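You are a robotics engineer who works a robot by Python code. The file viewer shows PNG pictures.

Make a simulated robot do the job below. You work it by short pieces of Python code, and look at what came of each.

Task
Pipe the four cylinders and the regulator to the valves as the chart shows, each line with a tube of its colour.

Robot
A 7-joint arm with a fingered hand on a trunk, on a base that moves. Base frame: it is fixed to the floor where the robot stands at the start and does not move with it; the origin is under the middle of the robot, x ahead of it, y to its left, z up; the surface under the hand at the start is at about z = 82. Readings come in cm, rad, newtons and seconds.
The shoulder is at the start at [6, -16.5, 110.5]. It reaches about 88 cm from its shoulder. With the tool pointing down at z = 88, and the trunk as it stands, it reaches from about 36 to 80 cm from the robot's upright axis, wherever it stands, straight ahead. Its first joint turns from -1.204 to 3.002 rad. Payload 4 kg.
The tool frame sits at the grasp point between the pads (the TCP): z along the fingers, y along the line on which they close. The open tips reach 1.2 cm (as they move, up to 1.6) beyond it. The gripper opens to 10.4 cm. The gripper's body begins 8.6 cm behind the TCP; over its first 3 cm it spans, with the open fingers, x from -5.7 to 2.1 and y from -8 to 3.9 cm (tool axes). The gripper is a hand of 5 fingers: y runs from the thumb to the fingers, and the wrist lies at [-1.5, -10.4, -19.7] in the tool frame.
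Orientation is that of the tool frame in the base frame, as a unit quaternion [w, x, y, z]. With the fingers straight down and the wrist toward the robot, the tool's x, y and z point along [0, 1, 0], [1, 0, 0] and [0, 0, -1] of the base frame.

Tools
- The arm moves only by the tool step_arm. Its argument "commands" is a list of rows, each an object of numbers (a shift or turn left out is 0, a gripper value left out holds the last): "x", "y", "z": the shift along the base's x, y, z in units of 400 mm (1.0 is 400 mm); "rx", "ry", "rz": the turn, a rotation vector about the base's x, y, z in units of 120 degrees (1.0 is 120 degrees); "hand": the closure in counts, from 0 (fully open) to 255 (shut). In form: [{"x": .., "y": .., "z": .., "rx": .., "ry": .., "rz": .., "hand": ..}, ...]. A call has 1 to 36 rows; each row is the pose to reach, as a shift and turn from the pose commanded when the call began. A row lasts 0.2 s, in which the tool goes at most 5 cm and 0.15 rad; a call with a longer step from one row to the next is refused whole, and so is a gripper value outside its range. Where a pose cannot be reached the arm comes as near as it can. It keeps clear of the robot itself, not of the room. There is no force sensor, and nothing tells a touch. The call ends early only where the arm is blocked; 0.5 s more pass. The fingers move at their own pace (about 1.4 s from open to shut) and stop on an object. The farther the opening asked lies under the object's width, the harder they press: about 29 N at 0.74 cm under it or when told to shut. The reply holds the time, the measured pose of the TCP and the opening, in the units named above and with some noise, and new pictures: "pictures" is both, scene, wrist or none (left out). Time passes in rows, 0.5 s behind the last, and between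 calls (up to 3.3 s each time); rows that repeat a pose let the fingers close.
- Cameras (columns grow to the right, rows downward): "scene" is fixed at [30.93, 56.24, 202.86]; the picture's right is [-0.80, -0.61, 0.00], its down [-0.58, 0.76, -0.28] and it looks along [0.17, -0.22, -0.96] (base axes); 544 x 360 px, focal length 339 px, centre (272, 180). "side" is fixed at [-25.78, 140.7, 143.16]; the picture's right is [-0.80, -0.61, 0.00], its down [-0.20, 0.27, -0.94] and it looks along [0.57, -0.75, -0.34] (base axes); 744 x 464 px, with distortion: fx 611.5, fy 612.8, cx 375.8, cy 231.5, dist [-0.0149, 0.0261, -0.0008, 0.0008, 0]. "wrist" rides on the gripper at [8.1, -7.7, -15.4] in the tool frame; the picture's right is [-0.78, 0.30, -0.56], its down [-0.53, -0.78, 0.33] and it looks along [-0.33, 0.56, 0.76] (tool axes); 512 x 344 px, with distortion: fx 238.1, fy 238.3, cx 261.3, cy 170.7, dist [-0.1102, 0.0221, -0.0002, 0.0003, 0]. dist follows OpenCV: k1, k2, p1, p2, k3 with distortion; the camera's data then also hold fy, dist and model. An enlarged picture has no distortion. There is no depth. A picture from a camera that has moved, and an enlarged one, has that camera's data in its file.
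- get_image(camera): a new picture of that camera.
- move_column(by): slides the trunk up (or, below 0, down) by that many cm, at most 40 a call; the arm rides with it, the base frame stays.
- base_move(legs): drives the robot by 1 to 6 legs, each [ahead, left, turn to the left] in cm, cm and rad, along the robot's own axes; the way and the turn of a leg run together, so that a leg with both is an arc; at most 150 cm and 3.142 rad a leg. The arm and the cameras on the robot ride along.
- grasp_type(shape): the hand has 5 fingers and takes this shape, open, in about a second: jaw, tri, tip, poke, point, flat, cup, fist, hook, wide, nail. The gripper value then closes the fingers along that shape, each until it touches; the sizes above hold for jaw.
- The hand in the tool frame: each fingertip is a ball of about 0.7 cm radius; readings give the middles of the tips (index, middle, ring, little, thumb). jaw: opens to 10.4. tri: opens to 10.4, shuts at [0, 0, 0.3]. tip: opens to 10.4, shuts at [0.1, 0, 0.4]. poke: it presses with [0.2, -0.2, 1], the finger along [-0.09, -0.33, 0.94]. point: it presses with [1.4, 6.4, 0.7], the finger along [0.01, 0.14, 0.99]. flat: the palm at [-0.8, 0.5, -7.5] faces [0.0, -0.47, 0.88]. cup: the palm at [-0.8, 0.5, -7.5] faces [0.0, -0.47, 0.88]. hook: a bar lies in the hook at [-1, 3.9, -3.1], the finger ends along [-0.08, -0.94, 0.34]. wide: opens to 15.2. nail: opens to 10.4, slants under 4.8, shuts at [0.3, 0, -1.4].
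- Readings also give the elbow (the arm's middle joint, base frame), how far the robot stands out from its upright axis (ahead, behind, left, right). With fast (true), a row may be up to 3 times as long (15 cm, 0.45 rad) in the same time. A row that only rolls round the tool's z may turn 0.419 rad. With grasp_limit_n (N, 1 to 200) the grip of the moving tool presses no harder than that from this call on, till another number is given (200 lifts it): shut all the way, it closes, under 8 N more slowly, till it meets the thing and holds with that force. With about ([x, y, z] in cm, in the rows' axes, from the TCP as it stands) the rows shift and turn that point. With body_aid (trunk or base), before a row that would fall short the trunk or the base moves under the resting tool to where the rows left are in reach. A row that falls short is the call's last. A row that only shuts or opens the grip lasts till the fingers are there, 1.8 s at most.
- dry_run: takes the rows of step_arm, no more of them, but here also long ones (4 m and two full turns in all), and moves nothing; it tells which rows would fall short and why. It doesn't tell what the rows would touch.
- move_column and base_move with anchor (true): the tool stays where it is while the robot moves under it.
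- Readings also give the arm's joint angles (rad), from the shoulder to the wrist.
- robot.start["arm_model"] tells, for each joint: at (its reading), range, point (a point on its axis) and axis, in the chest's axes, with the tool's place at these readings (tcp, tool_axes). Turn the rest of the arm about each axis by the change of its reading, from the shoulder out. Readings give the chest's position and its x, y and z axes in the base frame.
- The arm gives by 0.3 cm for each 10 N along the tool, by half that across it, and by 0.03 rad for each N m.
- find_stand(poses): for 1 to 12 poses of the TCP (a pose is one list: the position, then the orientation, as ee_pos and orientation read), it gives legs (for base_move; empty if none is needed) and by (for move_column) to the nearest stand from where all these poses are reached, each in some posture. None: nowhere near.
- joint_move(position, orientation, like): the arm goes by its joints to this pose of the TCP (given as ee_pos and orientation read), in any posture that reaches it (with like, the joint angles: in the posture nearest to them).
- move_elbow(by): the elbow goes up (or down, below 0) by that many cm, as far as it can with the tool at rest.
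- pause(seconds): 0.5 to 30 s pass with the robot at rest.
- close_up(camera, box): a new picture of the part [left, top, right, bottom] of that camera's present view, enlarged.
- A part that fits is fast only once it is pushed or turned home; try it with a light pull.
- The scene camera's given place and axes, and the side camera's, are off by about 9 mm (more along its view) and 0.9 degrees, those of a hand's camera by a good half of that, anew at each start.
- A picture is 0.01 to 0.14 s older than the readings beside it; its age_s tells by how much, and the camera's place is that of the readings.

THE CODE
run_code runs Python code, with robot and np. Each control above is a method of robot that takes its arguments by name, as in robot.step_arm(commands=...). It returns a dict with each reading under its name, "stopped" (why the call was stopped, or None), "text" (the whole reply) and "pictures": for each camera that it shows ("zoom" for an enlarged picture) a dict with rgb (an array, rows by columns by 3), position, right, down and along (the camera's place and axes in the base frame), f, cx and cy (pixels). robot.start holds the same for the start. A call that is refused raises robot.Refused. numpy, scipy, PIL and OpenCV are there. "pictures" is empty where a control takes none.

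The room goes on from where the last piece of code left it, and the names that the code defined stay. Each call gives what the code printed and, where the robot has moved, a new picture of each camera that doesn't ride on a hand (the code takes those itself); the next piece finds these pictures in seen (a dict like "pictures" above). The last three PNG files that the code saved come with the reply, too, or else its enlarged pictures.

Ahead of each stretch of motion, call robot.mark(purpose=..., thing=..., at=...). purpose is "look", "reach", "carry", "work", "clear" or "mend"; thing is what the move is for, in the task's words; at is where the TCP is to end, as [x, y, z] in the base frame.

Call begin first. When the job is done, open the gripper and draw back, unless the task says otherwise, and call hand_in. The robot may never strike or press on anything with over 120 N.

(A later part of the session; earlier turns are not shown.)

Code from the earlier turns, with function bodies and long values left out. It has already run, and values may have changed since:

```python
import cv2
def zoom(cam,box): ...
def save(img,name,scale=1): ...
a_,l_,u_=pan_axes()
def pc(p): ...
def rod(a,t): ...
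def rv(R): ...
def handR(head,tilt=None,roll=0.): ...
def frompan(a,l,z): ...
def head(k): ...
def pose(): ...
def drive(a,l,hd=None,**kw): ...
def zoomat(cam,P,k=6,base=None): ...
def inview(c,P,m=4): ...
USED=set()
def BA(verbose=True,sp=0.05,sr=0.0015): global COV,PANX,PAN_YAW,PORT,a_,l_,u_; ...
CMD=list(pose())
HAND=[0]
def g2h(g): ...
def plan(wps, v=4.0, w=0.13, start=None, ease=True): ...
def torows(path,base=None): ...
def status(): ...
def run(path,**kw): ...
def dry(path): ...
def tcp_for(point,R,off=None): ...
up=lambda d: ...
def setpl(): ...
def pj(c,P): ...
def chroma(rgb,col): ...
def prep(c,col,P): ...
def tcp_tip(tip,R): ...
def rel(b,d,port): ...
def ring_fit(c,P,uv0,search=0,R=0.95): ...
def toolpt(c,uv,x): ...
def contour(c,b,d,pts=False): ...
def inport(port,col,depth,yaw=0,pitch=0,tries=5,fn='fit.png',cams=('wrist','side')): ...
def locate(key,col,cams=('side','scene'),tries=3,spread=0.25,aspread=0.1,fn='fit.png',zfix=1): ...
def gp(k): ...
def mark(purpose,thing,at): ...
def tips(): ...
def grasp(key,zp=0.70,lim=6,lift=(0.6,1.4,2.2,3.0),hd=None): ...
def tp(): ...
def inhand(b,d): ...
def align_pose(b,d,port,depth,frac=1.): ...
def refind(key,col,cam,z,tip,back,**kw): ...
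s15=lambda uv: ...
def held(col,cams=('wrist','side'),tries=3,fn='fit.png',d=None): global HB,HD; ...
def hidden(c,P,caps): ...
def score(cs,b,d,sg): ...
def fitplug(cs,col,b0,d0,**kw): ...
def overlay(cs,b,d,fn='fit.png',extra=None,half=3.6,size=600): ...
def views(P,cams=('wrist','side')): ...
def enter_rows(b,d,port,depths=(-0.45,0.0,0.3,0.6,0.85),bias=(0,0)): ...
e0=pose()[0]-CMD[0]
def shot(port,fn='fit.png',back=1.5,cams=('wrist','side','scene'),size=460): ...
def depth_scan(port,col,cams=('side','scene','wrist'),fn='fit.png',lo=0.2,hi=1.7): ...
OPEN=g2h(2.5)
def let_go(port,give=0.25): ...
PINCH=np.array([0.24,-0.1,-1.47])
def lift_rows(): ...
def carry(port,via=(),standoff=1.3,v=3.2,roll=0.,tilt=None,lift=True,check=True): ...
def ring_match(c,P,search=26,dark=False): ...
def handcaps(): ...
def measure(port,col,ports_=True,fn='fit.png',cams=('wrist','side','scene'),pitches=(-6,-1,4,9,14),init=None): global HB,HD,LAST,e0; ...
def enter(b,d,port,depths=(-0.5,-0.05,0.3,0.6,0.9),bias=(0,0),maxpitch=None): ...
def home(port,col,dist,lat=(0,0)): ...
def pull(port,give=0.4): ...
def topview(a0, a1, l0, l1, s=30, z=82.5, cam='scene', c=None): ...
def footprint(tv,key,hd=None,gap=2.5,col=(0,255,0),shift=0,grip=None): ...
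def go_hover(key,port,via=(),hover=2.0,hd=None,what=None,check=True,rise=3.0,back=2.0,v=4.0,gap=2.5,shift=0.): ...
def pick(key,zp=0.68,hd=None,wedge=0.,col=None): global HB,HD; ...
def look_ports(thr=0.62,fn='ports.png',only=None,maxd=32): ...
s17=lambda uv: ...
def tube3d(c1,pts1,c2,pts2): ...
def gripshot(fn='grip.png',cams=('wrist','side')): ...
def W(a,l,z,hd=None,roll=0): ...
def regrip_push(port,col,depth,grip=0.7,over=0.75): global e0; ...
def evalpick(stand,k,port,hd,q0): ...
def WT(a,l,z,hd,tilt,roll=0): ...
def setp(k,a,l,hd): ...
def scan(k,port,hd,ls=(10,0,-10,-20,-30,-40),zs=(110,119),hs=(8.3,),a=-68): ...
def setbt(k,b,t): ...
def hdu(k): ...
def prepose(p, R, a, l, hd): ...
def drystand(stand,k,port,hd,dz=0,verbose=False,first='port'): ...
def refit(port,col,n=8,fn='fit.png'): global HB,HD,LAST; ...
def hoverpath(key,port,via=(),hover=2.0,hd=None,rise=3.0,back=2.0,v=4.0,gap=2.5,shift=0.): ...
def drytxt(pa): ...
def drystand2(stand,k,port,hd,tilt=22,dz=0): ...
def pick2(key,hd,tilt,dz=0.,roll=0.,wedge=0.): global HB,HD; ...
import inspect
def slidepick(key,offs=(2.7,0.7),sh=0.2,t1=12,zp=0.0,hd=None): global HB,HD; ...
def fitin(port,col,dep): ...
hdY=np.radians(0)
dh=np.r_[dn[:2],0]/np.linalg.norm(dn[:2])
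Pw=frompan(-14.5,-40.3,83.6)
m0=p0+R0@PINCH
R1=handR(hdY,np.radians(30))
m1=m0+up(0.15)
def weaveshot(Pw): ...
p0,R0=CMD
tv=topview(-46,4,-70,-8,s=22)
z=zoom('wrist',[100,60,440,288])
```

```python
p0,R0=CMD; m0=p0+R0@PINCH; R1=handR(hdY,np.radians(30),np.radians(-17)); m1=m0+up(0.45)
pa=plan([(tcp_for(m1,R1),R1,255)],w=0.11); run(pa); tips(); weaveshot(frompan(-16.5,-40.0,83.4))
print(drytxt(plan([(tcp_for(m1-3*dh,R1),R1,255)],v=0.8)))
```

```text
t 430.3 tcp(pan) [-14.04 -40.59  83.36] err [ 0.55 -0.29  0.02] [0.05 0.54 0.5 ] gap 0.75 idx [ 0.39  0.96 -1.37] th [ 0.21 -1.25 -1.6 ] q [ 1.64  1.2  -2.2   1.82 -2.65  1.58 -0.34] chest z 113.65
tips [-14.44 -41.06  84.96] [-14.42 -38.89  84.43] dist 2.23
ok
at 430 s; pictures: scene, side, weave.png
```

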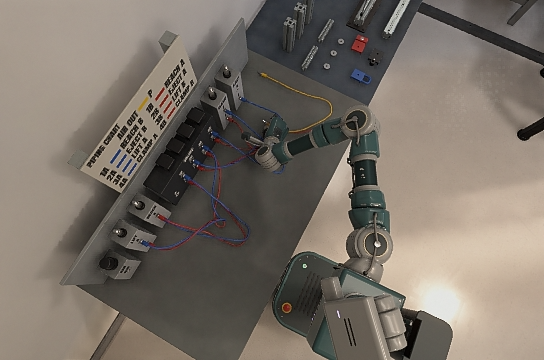

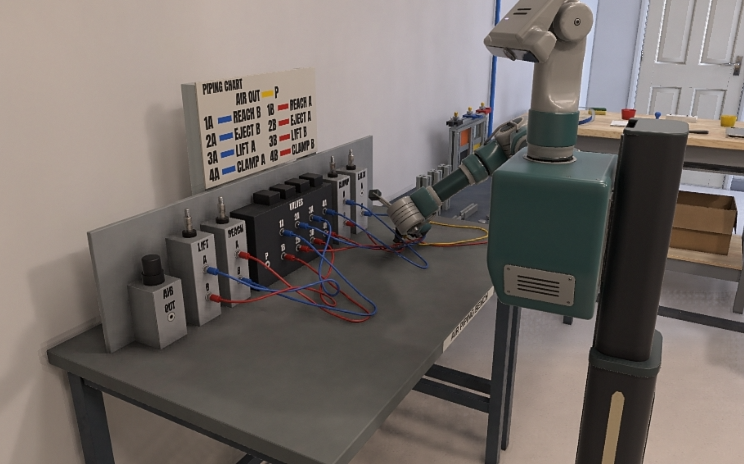

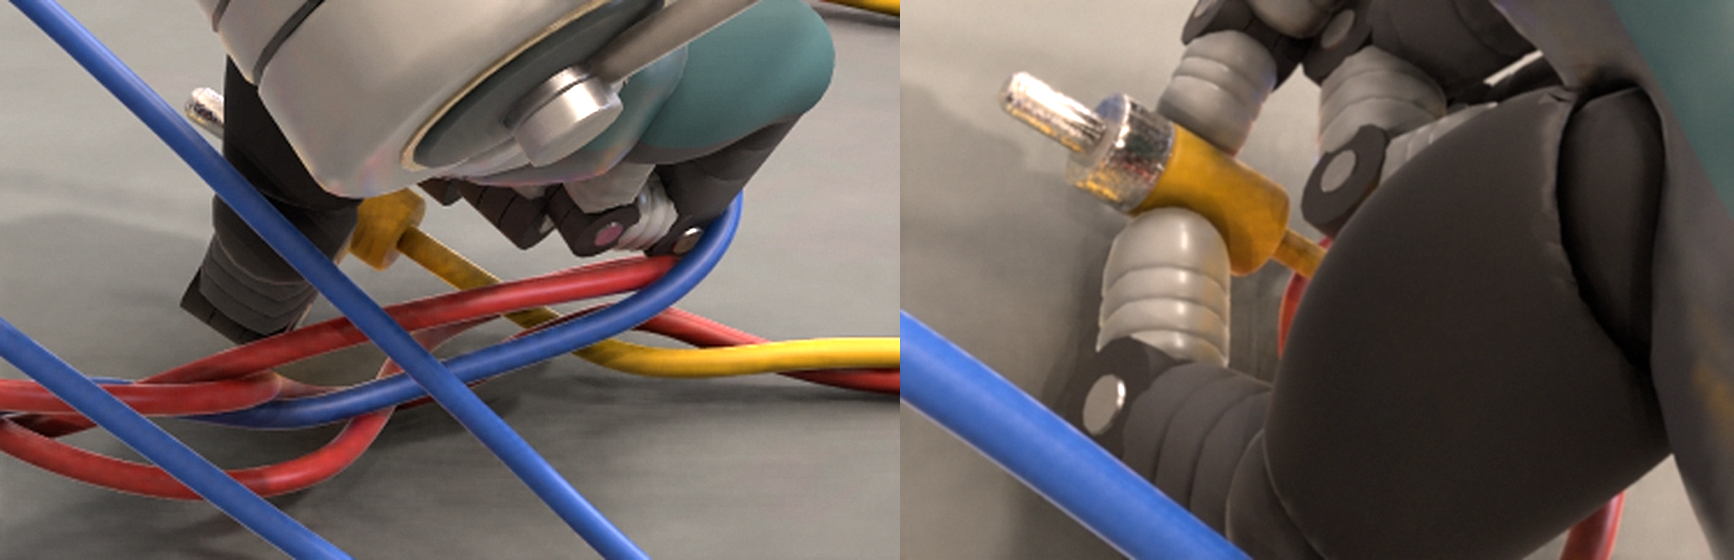

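```python
p0,R0=CMD
run(plan([(p0-3.5*dh,R0,255)],v=0.9)); tips(); weaveshot(frompan(-19.5,-39.3,83.4))
z=zoom('side',[330,195,490,295]); save(np.clip(cv2.resize(z['rgb'],None,fx=2,fy=2,interpolation=cv2.INTER_CUBIC)*1.5,0,255),'side.png')
```

```text
t 431.8 tcp(pan) [-17.8  -39.72  83.35] err [ 0.19 -0.21  0.01] [-0.05 -0.11  0.09] gap 0.75 idx [ 0.39  0.96 -1.37] th [ 0.21 -1.25 -1.6 ] q [ 1.63  1.27 -2.21  1.95 -2.7   1.65 -0.29] chest z 113.68
tips [-18.22 -40.18  84.95] [-18.18 -38.02  84.41] dist 2.23
at 432 s; pictures: scene, side, weave.png, side.png
```

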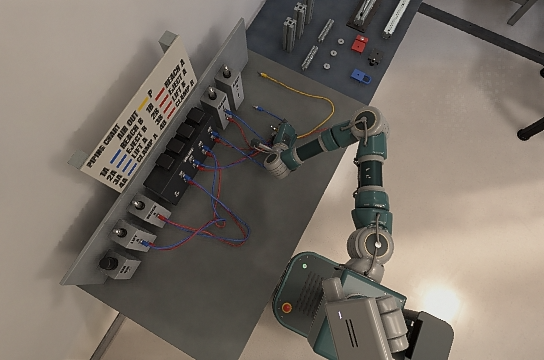

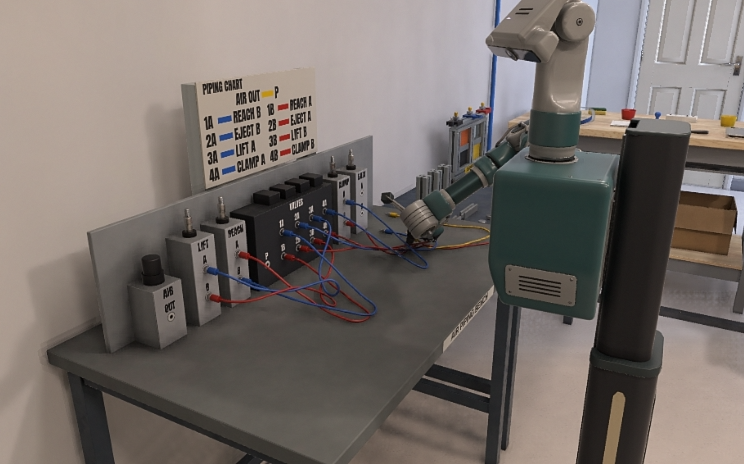

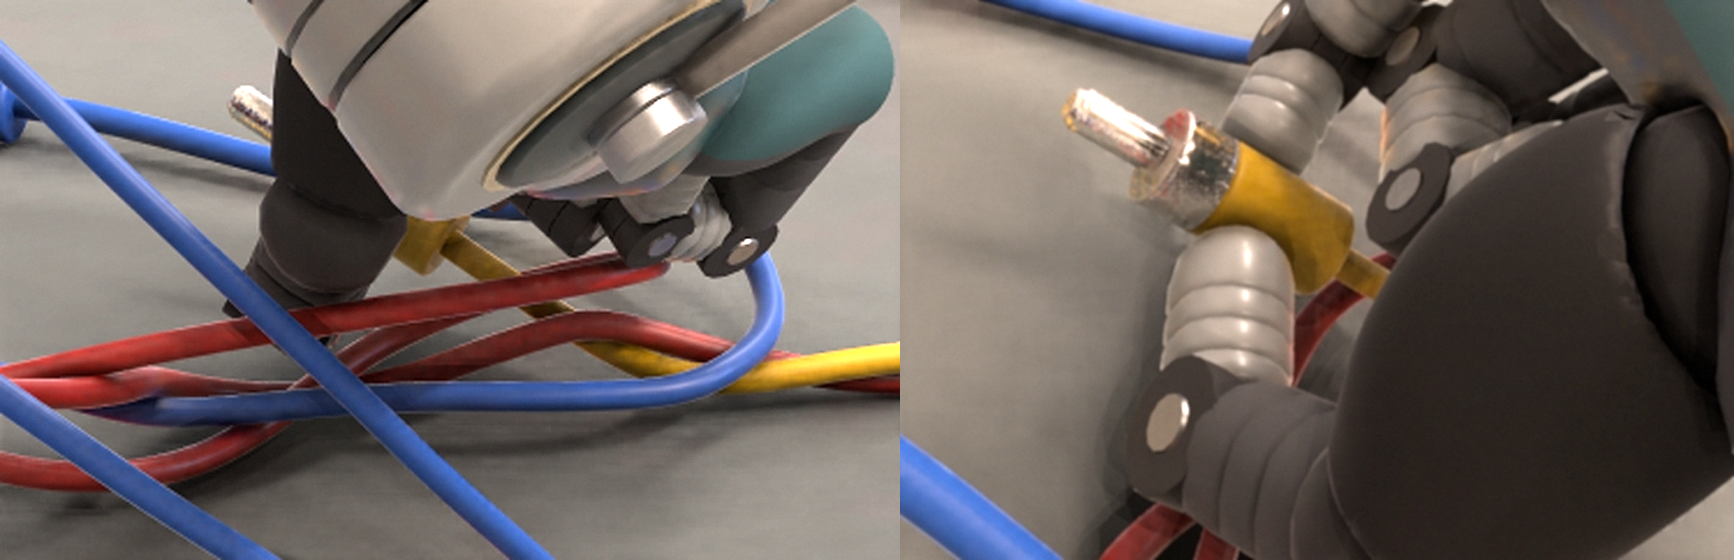

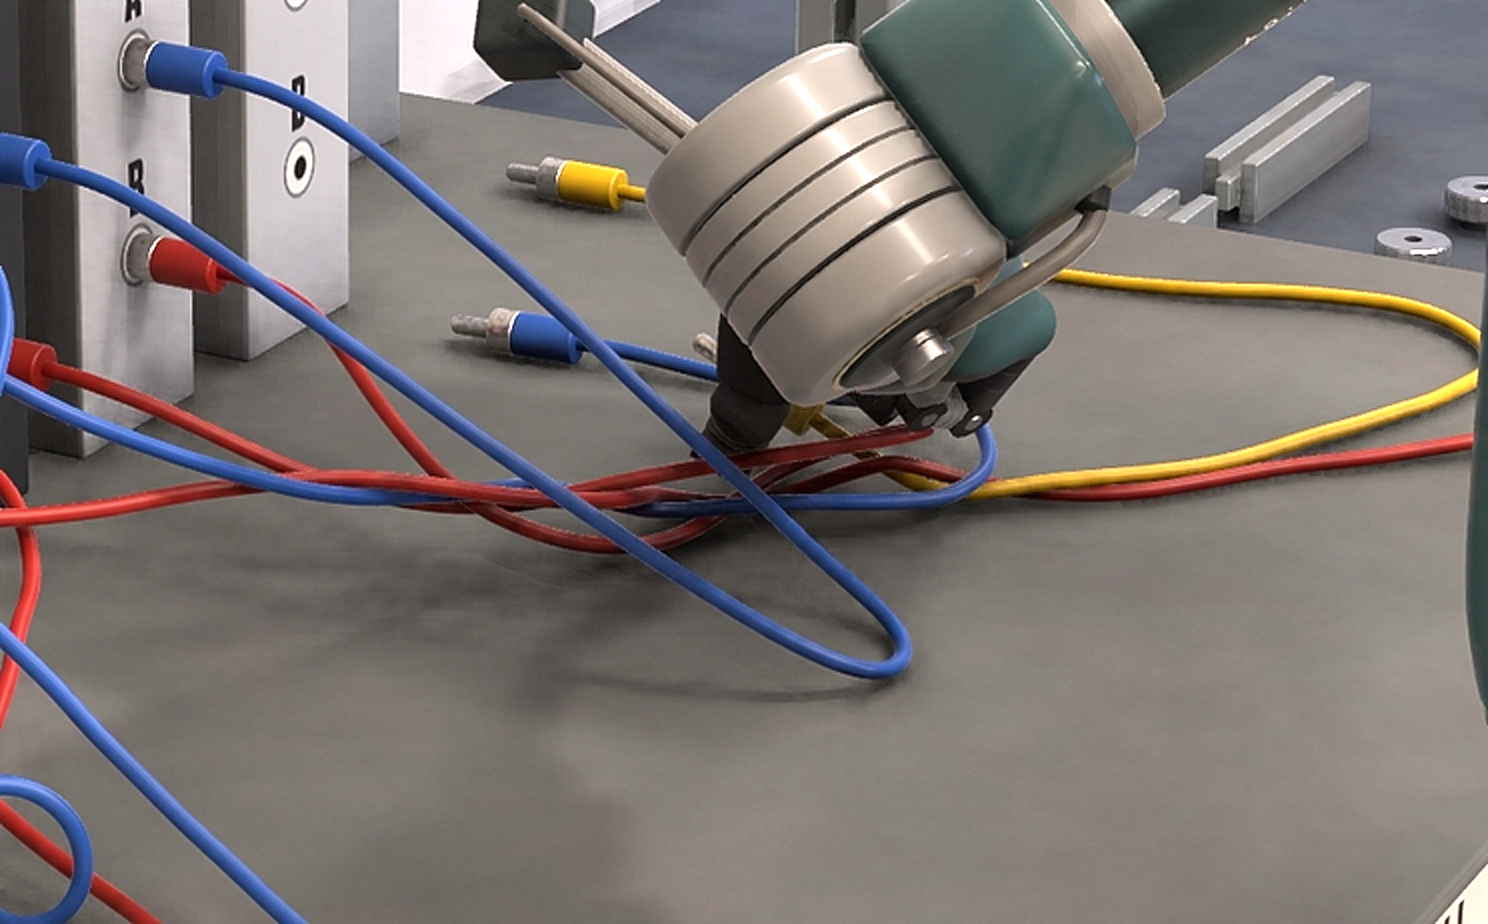

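```python
USED.discard('EJECTB')
for p_,c_ in [('2A','B'),('2B','R'),('4B','R'),('CLAMPB','R'),('CLAMPA','B'),('4A','B')]: depth_scan(p_,c_,cams=('side','scene'))
tv=topview(-48,4,-70,-24,s=22); save(tv[0],'top.png',1.0)
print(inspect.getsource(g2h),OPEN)
```

```text
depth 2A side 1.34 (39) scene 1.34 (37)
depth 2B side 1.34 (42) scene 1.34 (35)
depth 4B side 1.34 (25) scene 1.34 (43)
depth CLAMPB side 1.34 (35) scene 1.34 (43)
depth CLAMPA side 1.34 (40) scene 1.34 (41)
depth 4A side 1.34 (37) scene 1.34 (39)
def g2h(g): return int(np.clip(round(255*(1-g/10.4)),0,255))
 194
at 432 s; pictures: fit.png, top.png
```

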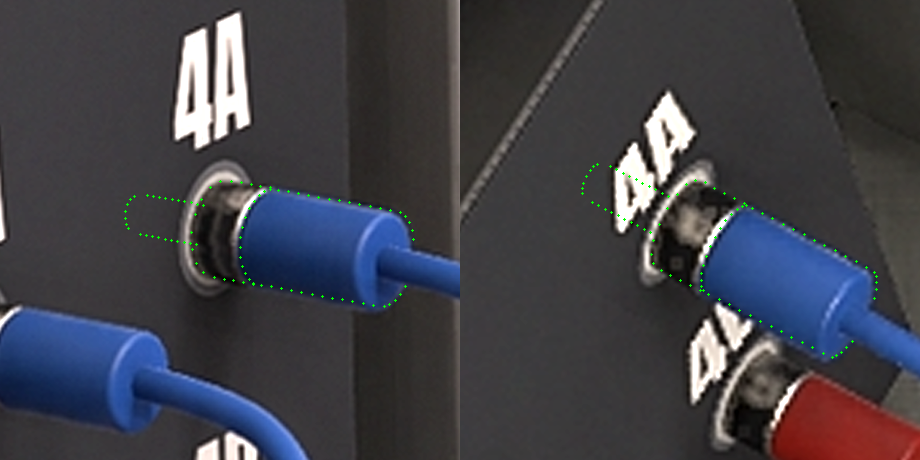

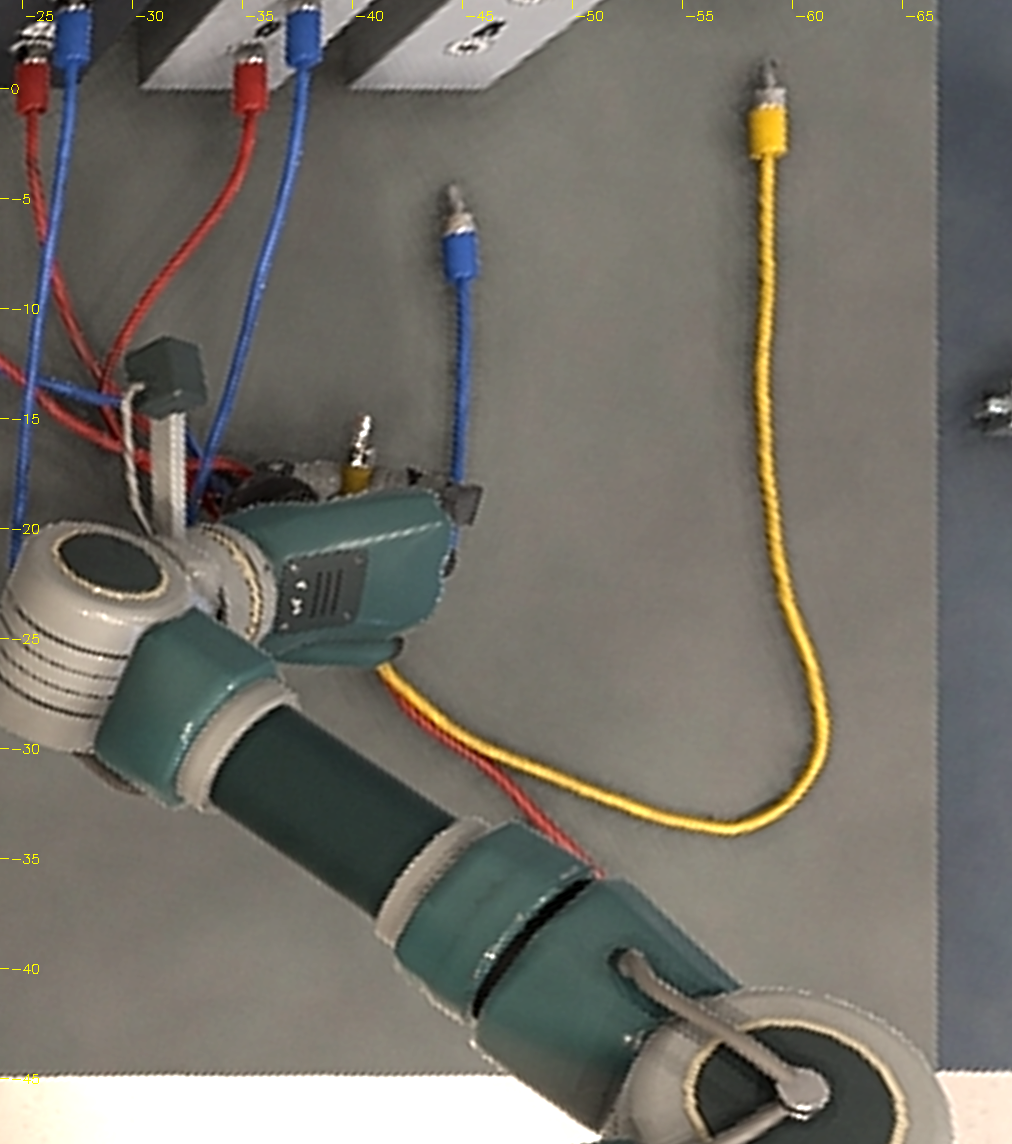

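```python
setbt('B1a',(-8.6,-44.95),(-4.4,-44.55)); locate('B1a','B',fn='fit2.png')
p0,R0=CMD; m0=p0+R0@PINCH; R1=handR(hdY,np.radians(14),np.radians(-3)); R2=handR(hdY,np.radians(8)); m2=m0+2.8*dh; m2[2]=83.15
pa=plan([(tcp_for(m0+1.8*dh-up(0.3),R1),R1,255),(tcp_for(m2,R2),R2,255)],v=1.2,w=0.1); st=pa[-1][:2]
pa+=[(st[0],st[1],OPEN)]*2
h0=HAND[0]; HAND[0]=OPEN; Rg=handR(head('B1a')); pg=tcp_for(gp('B1a'),Rg)
pa+=plan([(st[0]+up(4.5)+0.5*a_,st[1]),(pg+up(6)-1.5*a_,Rg,g2h(2.3)),(pg+up(2.0),Rg,g2h(2.3))],start=st,v=3); HAND[0]=h0
tx=drytxt(pa); print(len(pa),tx)
if tx=='ok':
    mark('mend','blue plug that came out of EJECT B',pg); run(pa); tips()
    locate('B1a','B',cams=('wrist','side'),fn='fit2.png')
    z=zoom('side',[330,195,490,295]); save(np.clip(cv2.resize(z['rgb'],None,fx=2,fy=2,interpolation=cv2.INTER_CUBIC)*1.5,0,255),'side.png')
    tv=topview(-48,4,-70,-20,s=22); save(tv[0],'top.png',1.0)
```

```text
B1a score 94 back [ -8.8  -44.85  82.7 ] head 12.6 pitch 0.0
17 ok
t 436.6 tcp(pan) [ -7.55 -45.2   82.98] err [ 0.17 -0.31 -0.27] [-0.05  0.07 -0.29] gap 2.19 idx [ 0.35  1.99 -1.3 ] th [ 0.19 -1.89 -1.49] q [ 1.7   1.23 -2.12  1.46 -2.3   1.09 -0.88] chest z 113.1
tips [ -7.57 -47.19  84.32] [ -8.06 -43.34  84.43] dist 3.89
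B1a score 71 back [ -8.81 -44.97  82.7 ] head 13.4 pitch 0.0
at 437 s; pictures: scene, side, fit2.png, side.png, top.png
```

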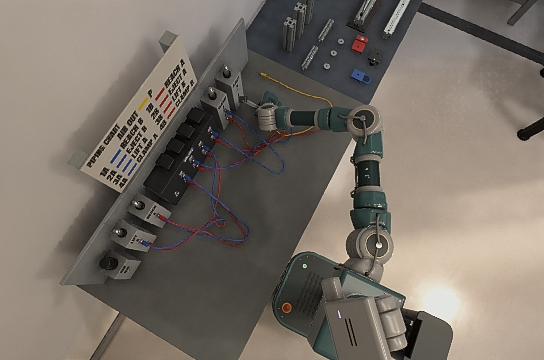

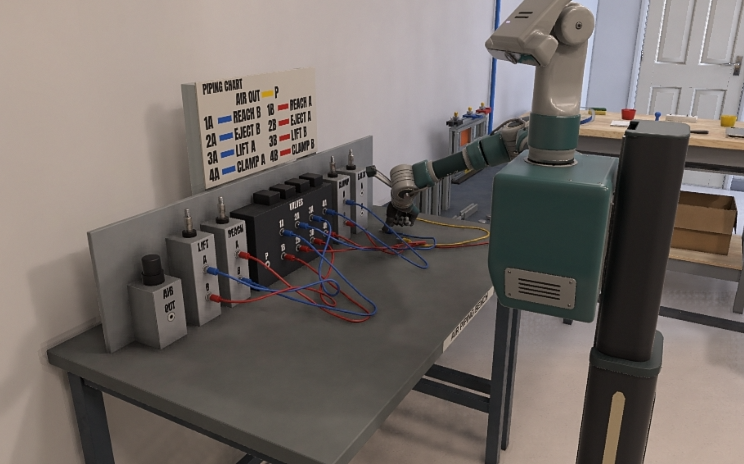

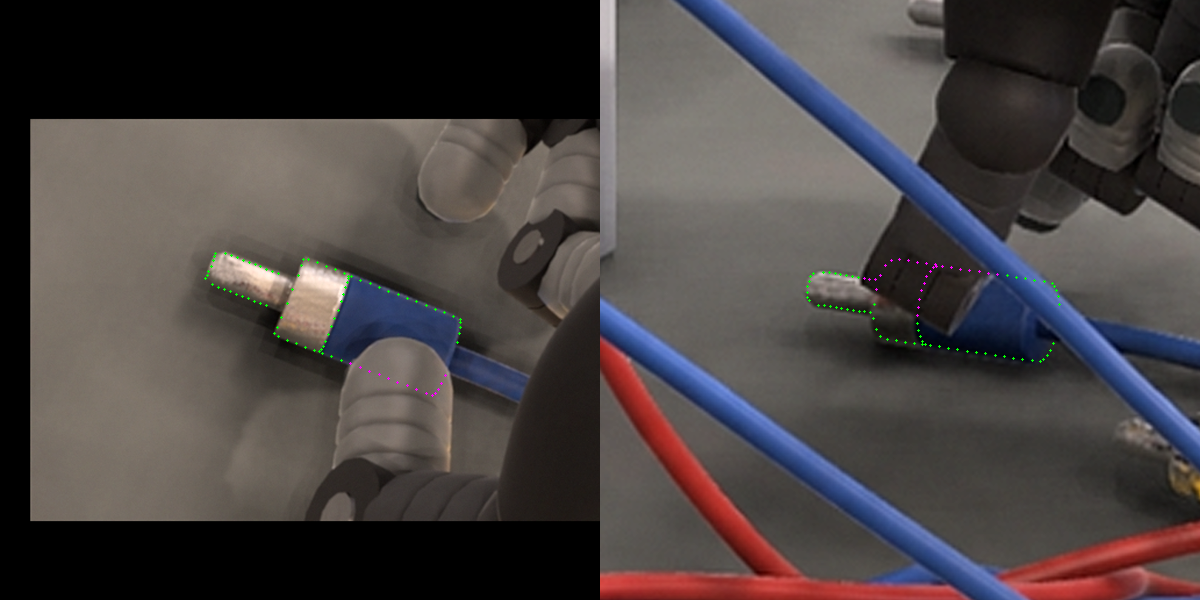

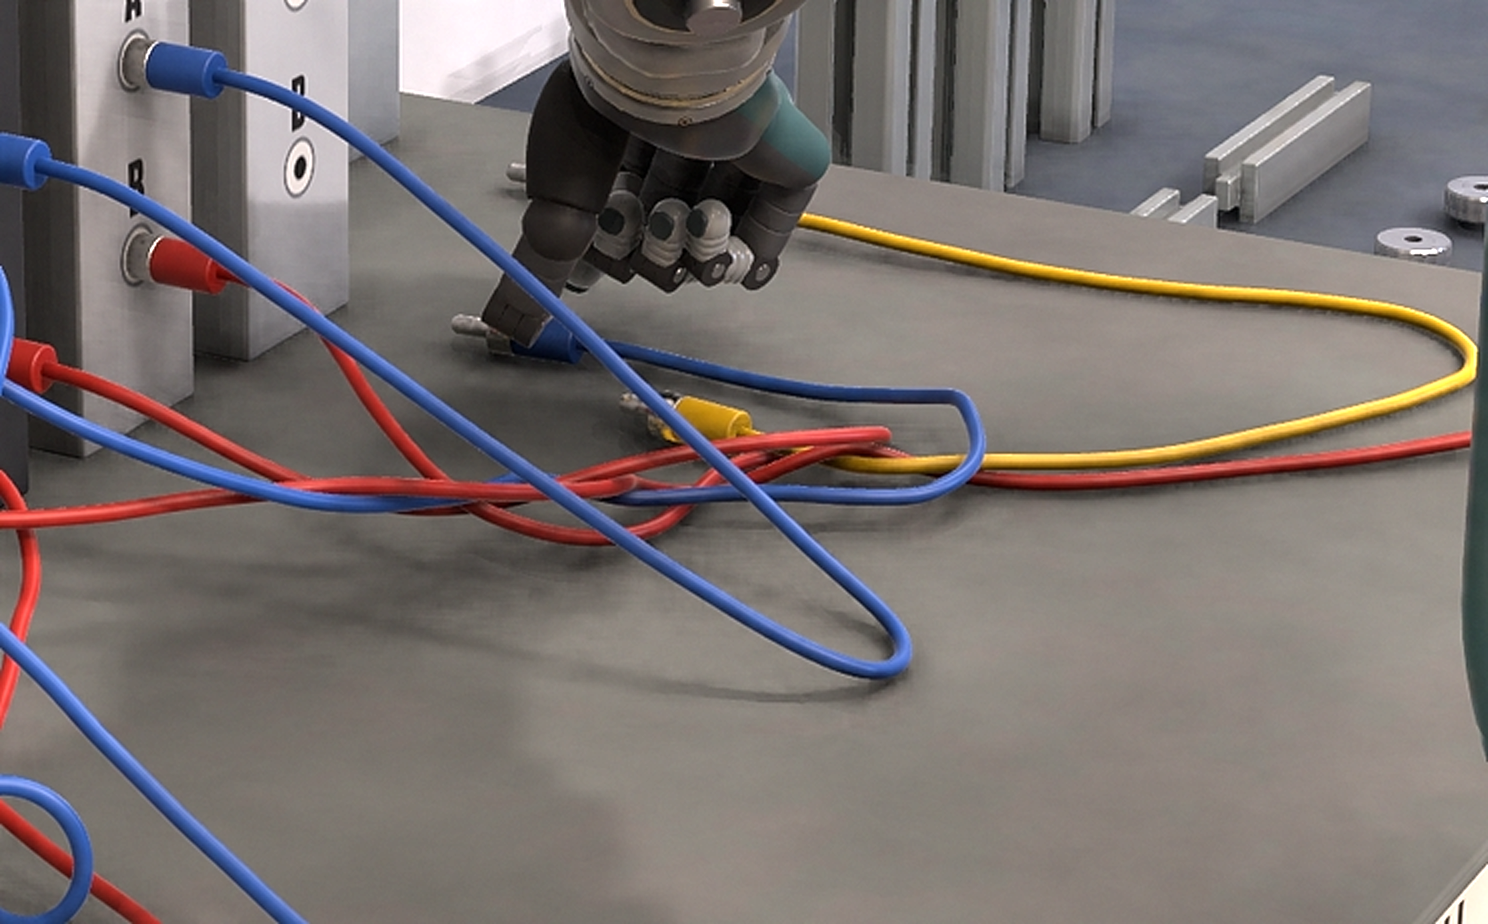

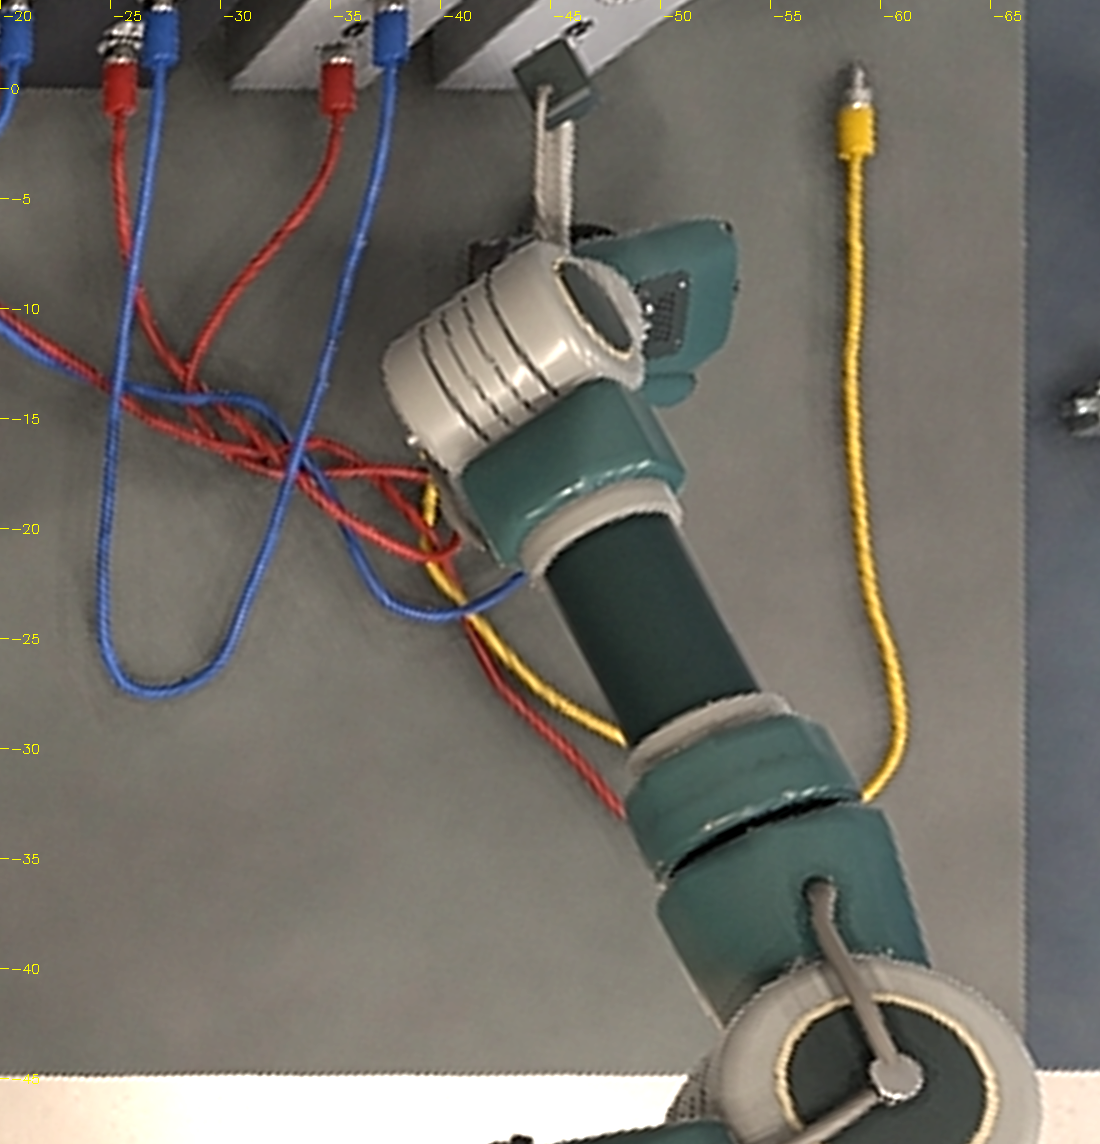

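```python
dist=pick('B1a',col='B')
if 2.15<dist<2.75:
    ok=carry('EJECTB',roll=np.radians(10),v=2.2)
    if ok: b,d=measure('EJECTB','B',pitches=(-1,4,9,14,20))
```

```text
t 438.7 tcp(pan) [ -7.68 -44.9   81.29] err [-0.01  0.07  0.06] [ 0.19 -0.03  0.13] gap 1.04 idx [ 0.28  1.1  -1.44] th [ 0.19 -1.43 -1.55] q [ 1.66  1.23 -2.12  1.46 -2.32  1.04 -0.86] chest z 113.1
tips [ -7.86 -46.02  82.73] [ -8.21 -43.51  82.8 ] dist 2.53
t 440.4 tcp(pan) [ -4.18 -42.79  86.22] err [0.21 0.06 0.19] [0.26 0.13 0.45] gap 0.77 idx [ 0.29  1.03 -1.32] th [ 0.27 -1.33 -1.48] q [ 1.72  1.16 -2.01  1.32 -2.04  1.12 -1.  ] chest z 113.1
tips [ -4.4  -44.05  87.35] [ -4.49 -41.75  87.91] dist 2.37
ports: EJECTA(0.03,-0.01;0.82) EJECTB(0.04,-0.00;0.71)
BA cost 37.2 n 128 panel [72.84 52.9 ] 8.24 87.48 +- [0.04 0.04 0.   0.08]
  cands [(68, array([-1.06,  0.29, -0.1 ])), (68, array([-1.06,  0.29, -0.11])), (68, array([-1.06,  0.29, -0.1 ])), (68, array([-1.06,  0.29, -0.11]))]
score 69 tip a,l,u [-1.06  0.29 -0.1 ]  yaw 2.7 pitch 0.8 in hand [ 0.13 -0.11 -1.15] [ 0.93 -0.04  0.37]
at 440 s; pictures: scene, side, grip.png, ports.png, fit.png
```

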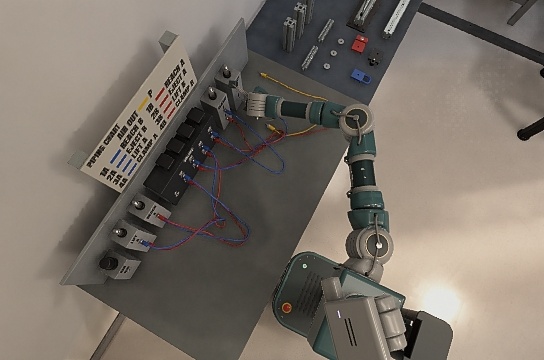

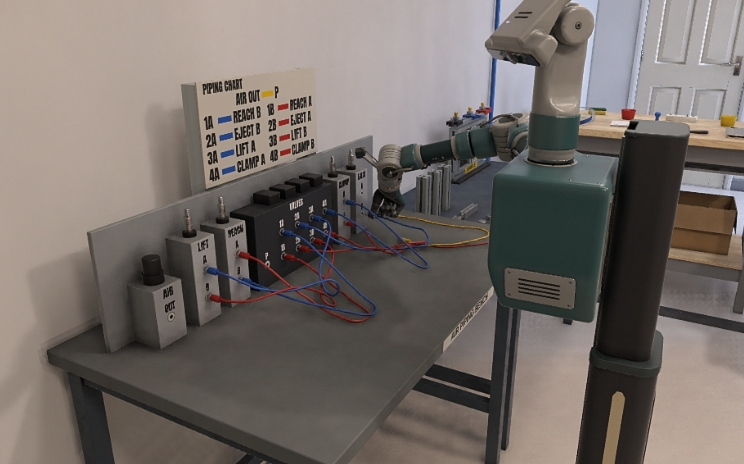

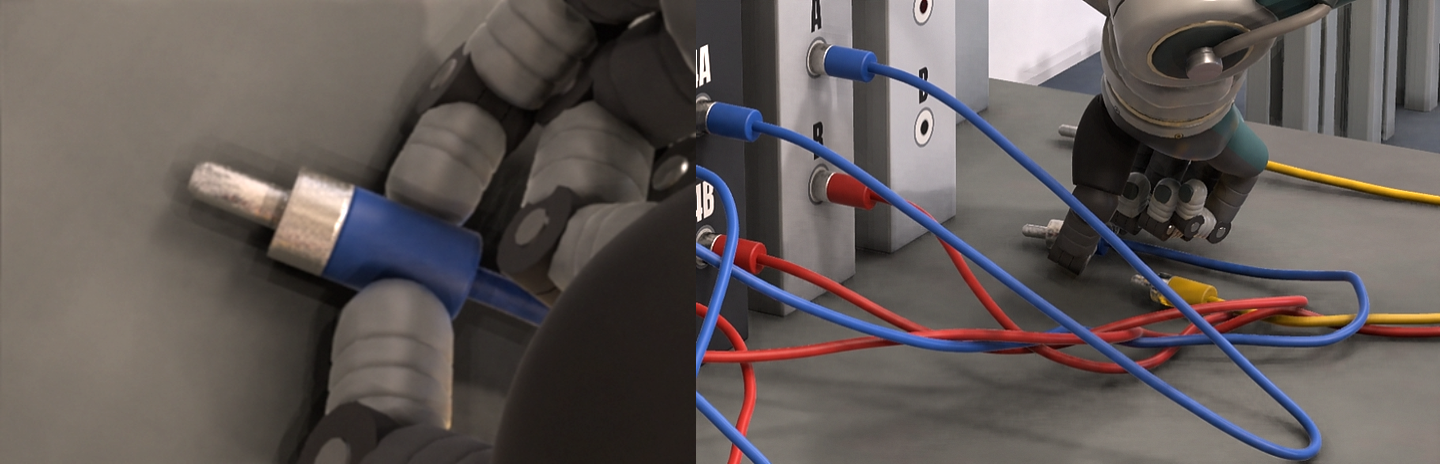

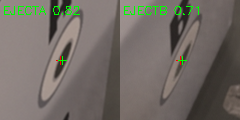

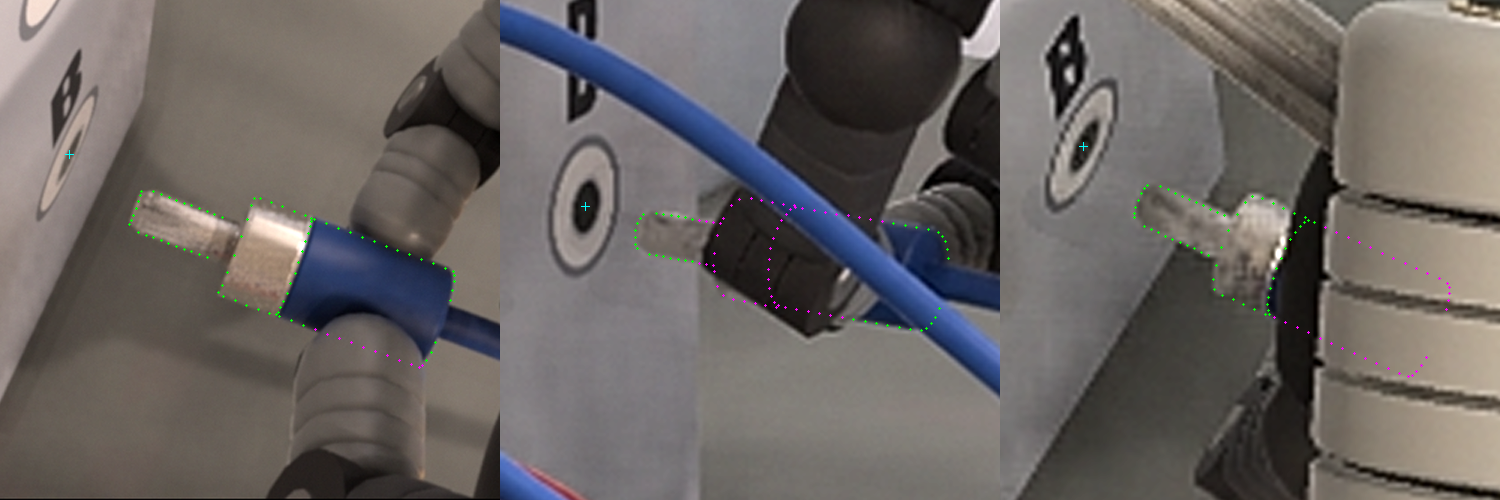

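```python
enter(b,d,'EJECTB',maxpitch=0); depth_scan('EJECTB','B',lo=-0.3); b1,d1=fitin('EJECTB','B',0.75)
```

```text
t 441.9 tcp(pan) [ -2.53 -43.03  86.41] err [-0.08 -0.07  0.23] [0.   0.08 0.2 ] gap 0.79 idx [ 0.45  0.96 -1.48] th [ 0.17 -1.31 -1.51] q [ 1.7   1.09 -2.    1.23 -2.01  1.14 -0.99] chest z 113.1
tips [ -2.71 -44.24  87.76] [ -2.88 -41.98  88.08] dist 2.29
give [-0.31 -0.09  0.04]
depth EJECTB side 0.48 (8) scene -0.24 (5) wrist 0.51 (20)
44 tip a,l,u [ 0.49  0.02 -0.02]  yaw 1.9 pitch -2.5 back [-3.71 -0.12  0.16]
45 tip a,l,u [ 0.48  0.02 -0.02]  yaw 1.7 pitch -2.5 back [-3.71 -0.11  0.17]
43 tip a,l,u [ 0.48  0.02 -0.03]  yaw 1.9 pitch -2.6 back [-3.71 -0.13  0.16]
at 442 s; pictures: scene, side, fit.png
```

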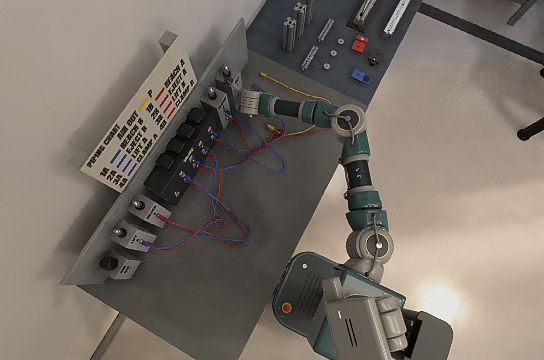

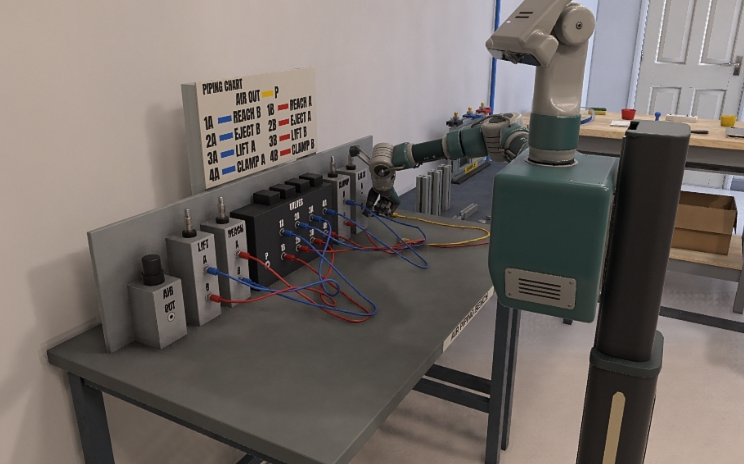

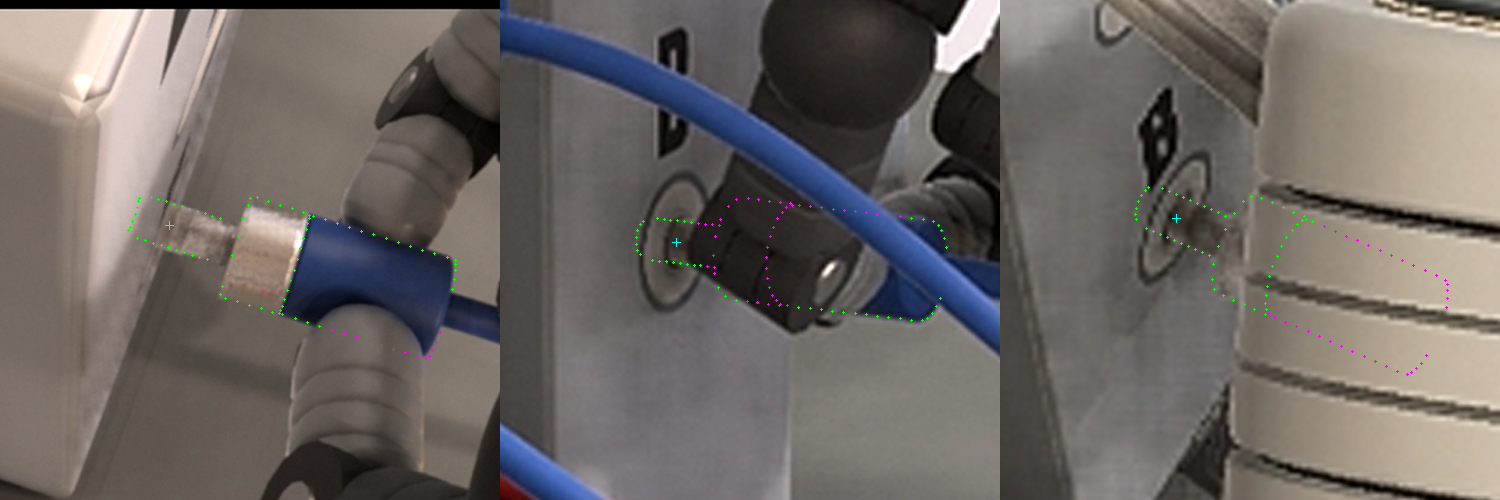

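```python
p0,R0=CMD; run([(p0+0.1*l_-0.22*u_+0.1*a_,R0,255)]) if False else None
rows=[(p0+0.1*l_-0.25*u_+s*a_,R0,255) for s in (0.05,0.45,0.9,1.25,1.4)]
run(rows,grasp_limit_n=26); tips(); print('give',(pose()[0]-CMD[0]-e0)@np.array([a_,l_,u_]).T); depth_scan('EJECTB','B')
```

```text
t 443.2 tcp(pan) [ -1.78 -43.1   86.15] err [-0.7  -0.33  0.22] [ 0.06  0.22 -0.13] gap 0.74 idx [ 0.45  0.96 -1.48] th [-0.07 -1.16 -1.64] q [ 1.67  1.05 -2.    1.17 -1.99  1.12 -1.  ] chest z 113.04
tips [ -1.97 -44.31  87.5 ] [ -2.41 -42.19  87.83] dist 2.19
give [-0.96 -0.26  0.03]
depth EJECTB side 0.71 (7) scene 1.31 (4) wrist 0.77 (18)
at 443 s; pictures: scene, side, fit.png
```

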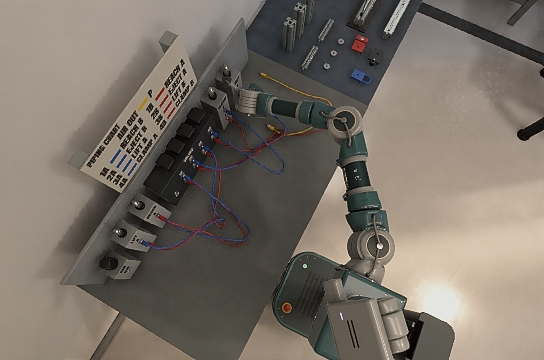

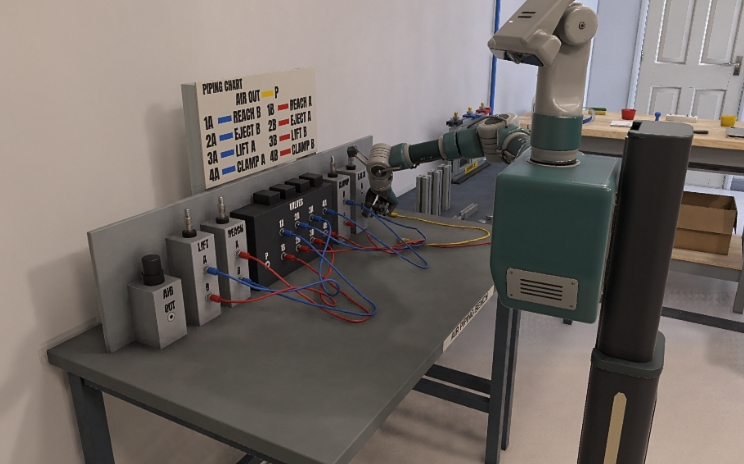

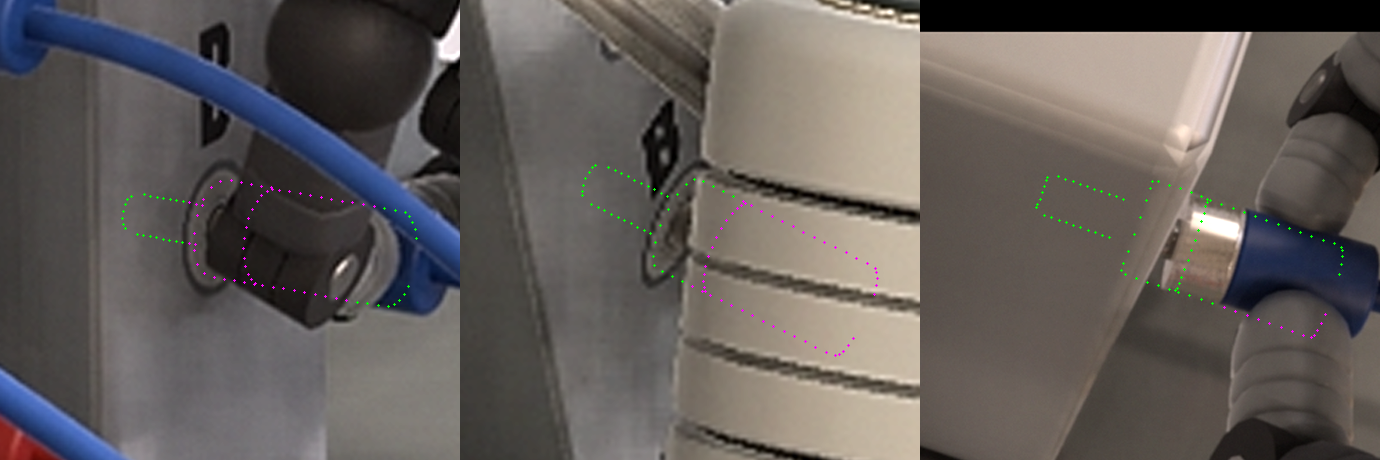

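```python
def square_push(port,col,back=1.0,yaw=-7,dl=0.15,du=0.0,dist=1.3):
    p0,R0=CMD; pt,Rt=pose(); m=Rt@np.array([0.27,-0.15,-1.4]); rows=[]
    for f,s in [(0,-0.6*back),(0.3,-back),(0.8,-back),(1,-back+0.25*dist),(1,-back+0.55*dist),(1,-back+0.85*dist),(1,-back+dist)]:
        dR=rod(u_,np.radians(yaw)*f); rows.append((p0+m-dR@m+s*a_+(dl*l_+du*u_)*min(1,2*f),dR@R0,255))
    print('cam',pc(rows[-1][0]+rows[-1][1]@np.array([8.1,-7.7,-15.4])))
    mark('work','push the plug home in '+port,pt+0.5*a_)
    run(rows,grasp_limit_n=26); tips(); print('give',(pose()[0]-CMD[0]-e0)@np.array([a_,l_,u_]).T); return depth_scan(port,col)
fitin('EJECTB','B',0.75)
square_push('EJECTB','B',back=0.95,yaw=-7,dl=0.2,du=-0.03,dist=1.35)
```

```text
29 tip a,l,u [0.79 0.05 0.02]  yaw 2.6 pitch 0.8 back [-3.4  -0.14 -0.04]
29 tip a,l,u [0.79 0.04 0.01]  yaw 2.6 pitch 0.7 back [-3.4  -0.14 -0.04]
30 tip a,l,u [0.79 0.05 0.02]  yaw 2.8 pitch 0.8 back [-3.4  -0.15 -0.04]
cam [  1.86 -38.49 104.28]
t 444.9 tcp(pan) [ -1.28 -42.96  86.09] err [-0.61 -0.34  0.19] [-0.03  0.24  0.17] gap 0.71 idx [ 0.45  0.96 -1.48] th [-0.26 -1.1  -1.61] q [ 1.67  0.99 -2.01  1.11 -1.98  1.18 -0.9 ] chest z 113.43
tips [ -1.61 -44.13  87.44] [ -1.97 -41.99  87.66] dist 2.18
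give [-0.87 -0.29 -0.  ]
depth EJECTB side 1.43 (8) scene 0.20 (6) wrist 1.46 (4)
at 445 s; pictures: scene, side, fit.png
```

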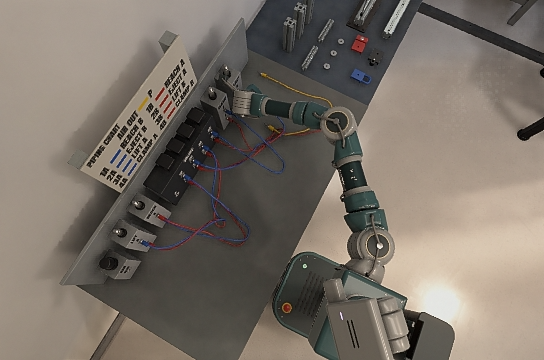

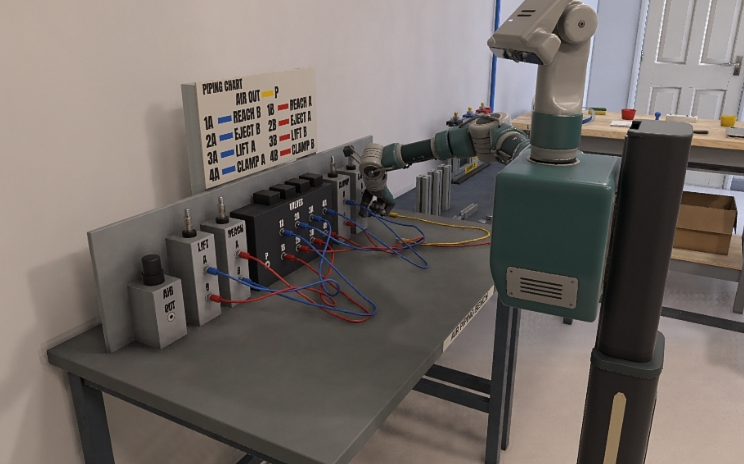

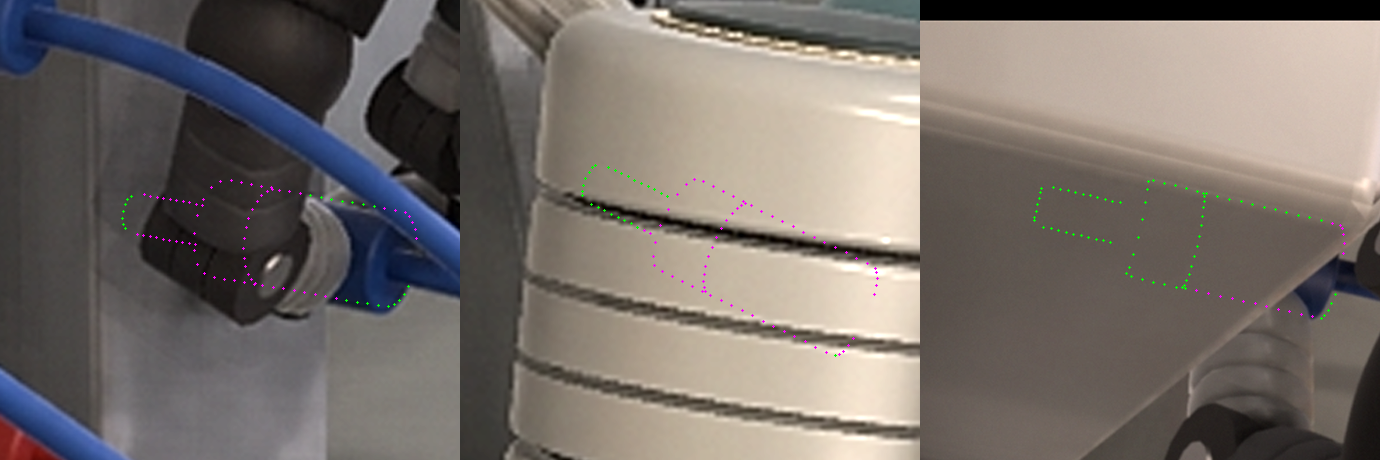

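```python
pull('EJECTB',0.65); depth_scan('EJECTB','B',cams=('side',))
Pw=frompan(-18,-38.5,83.5)
for cam,k in (('scene',11),('side',8)):
    z=zoomat(cam,Pw,k=k); im=cv2.resize(z['rgb'],None,fx=1400/z['rgb'].shape[1],fy=1400/z['rgb'].shape[1],interpolation=cv2.INTER_CUBIC); save(np.clip(im*1.45,0,255),cam+'_w.png')
    globals()['Z'+cam]=z
```

```text
t 445.8 tcp(pan) [ -1.38 -42.78  86.16] err [ 0.31 -0.02  0.26] [-0.06 -0.24  0.24] gap 0.69 idx [ 0.3   0.98 -1.32] th [-0.03 -1.18 -1.59] q [ 1.68  1.02 -2.01  1.16 -2.    1.19 -0.88] chest z 113.34
give [ 0.08 -0.1   0.07]
depth EJECTB side 1.43 (7)
at 446 s; pictures: scene, side, fit.png, scene_w.png, side_w.png
```

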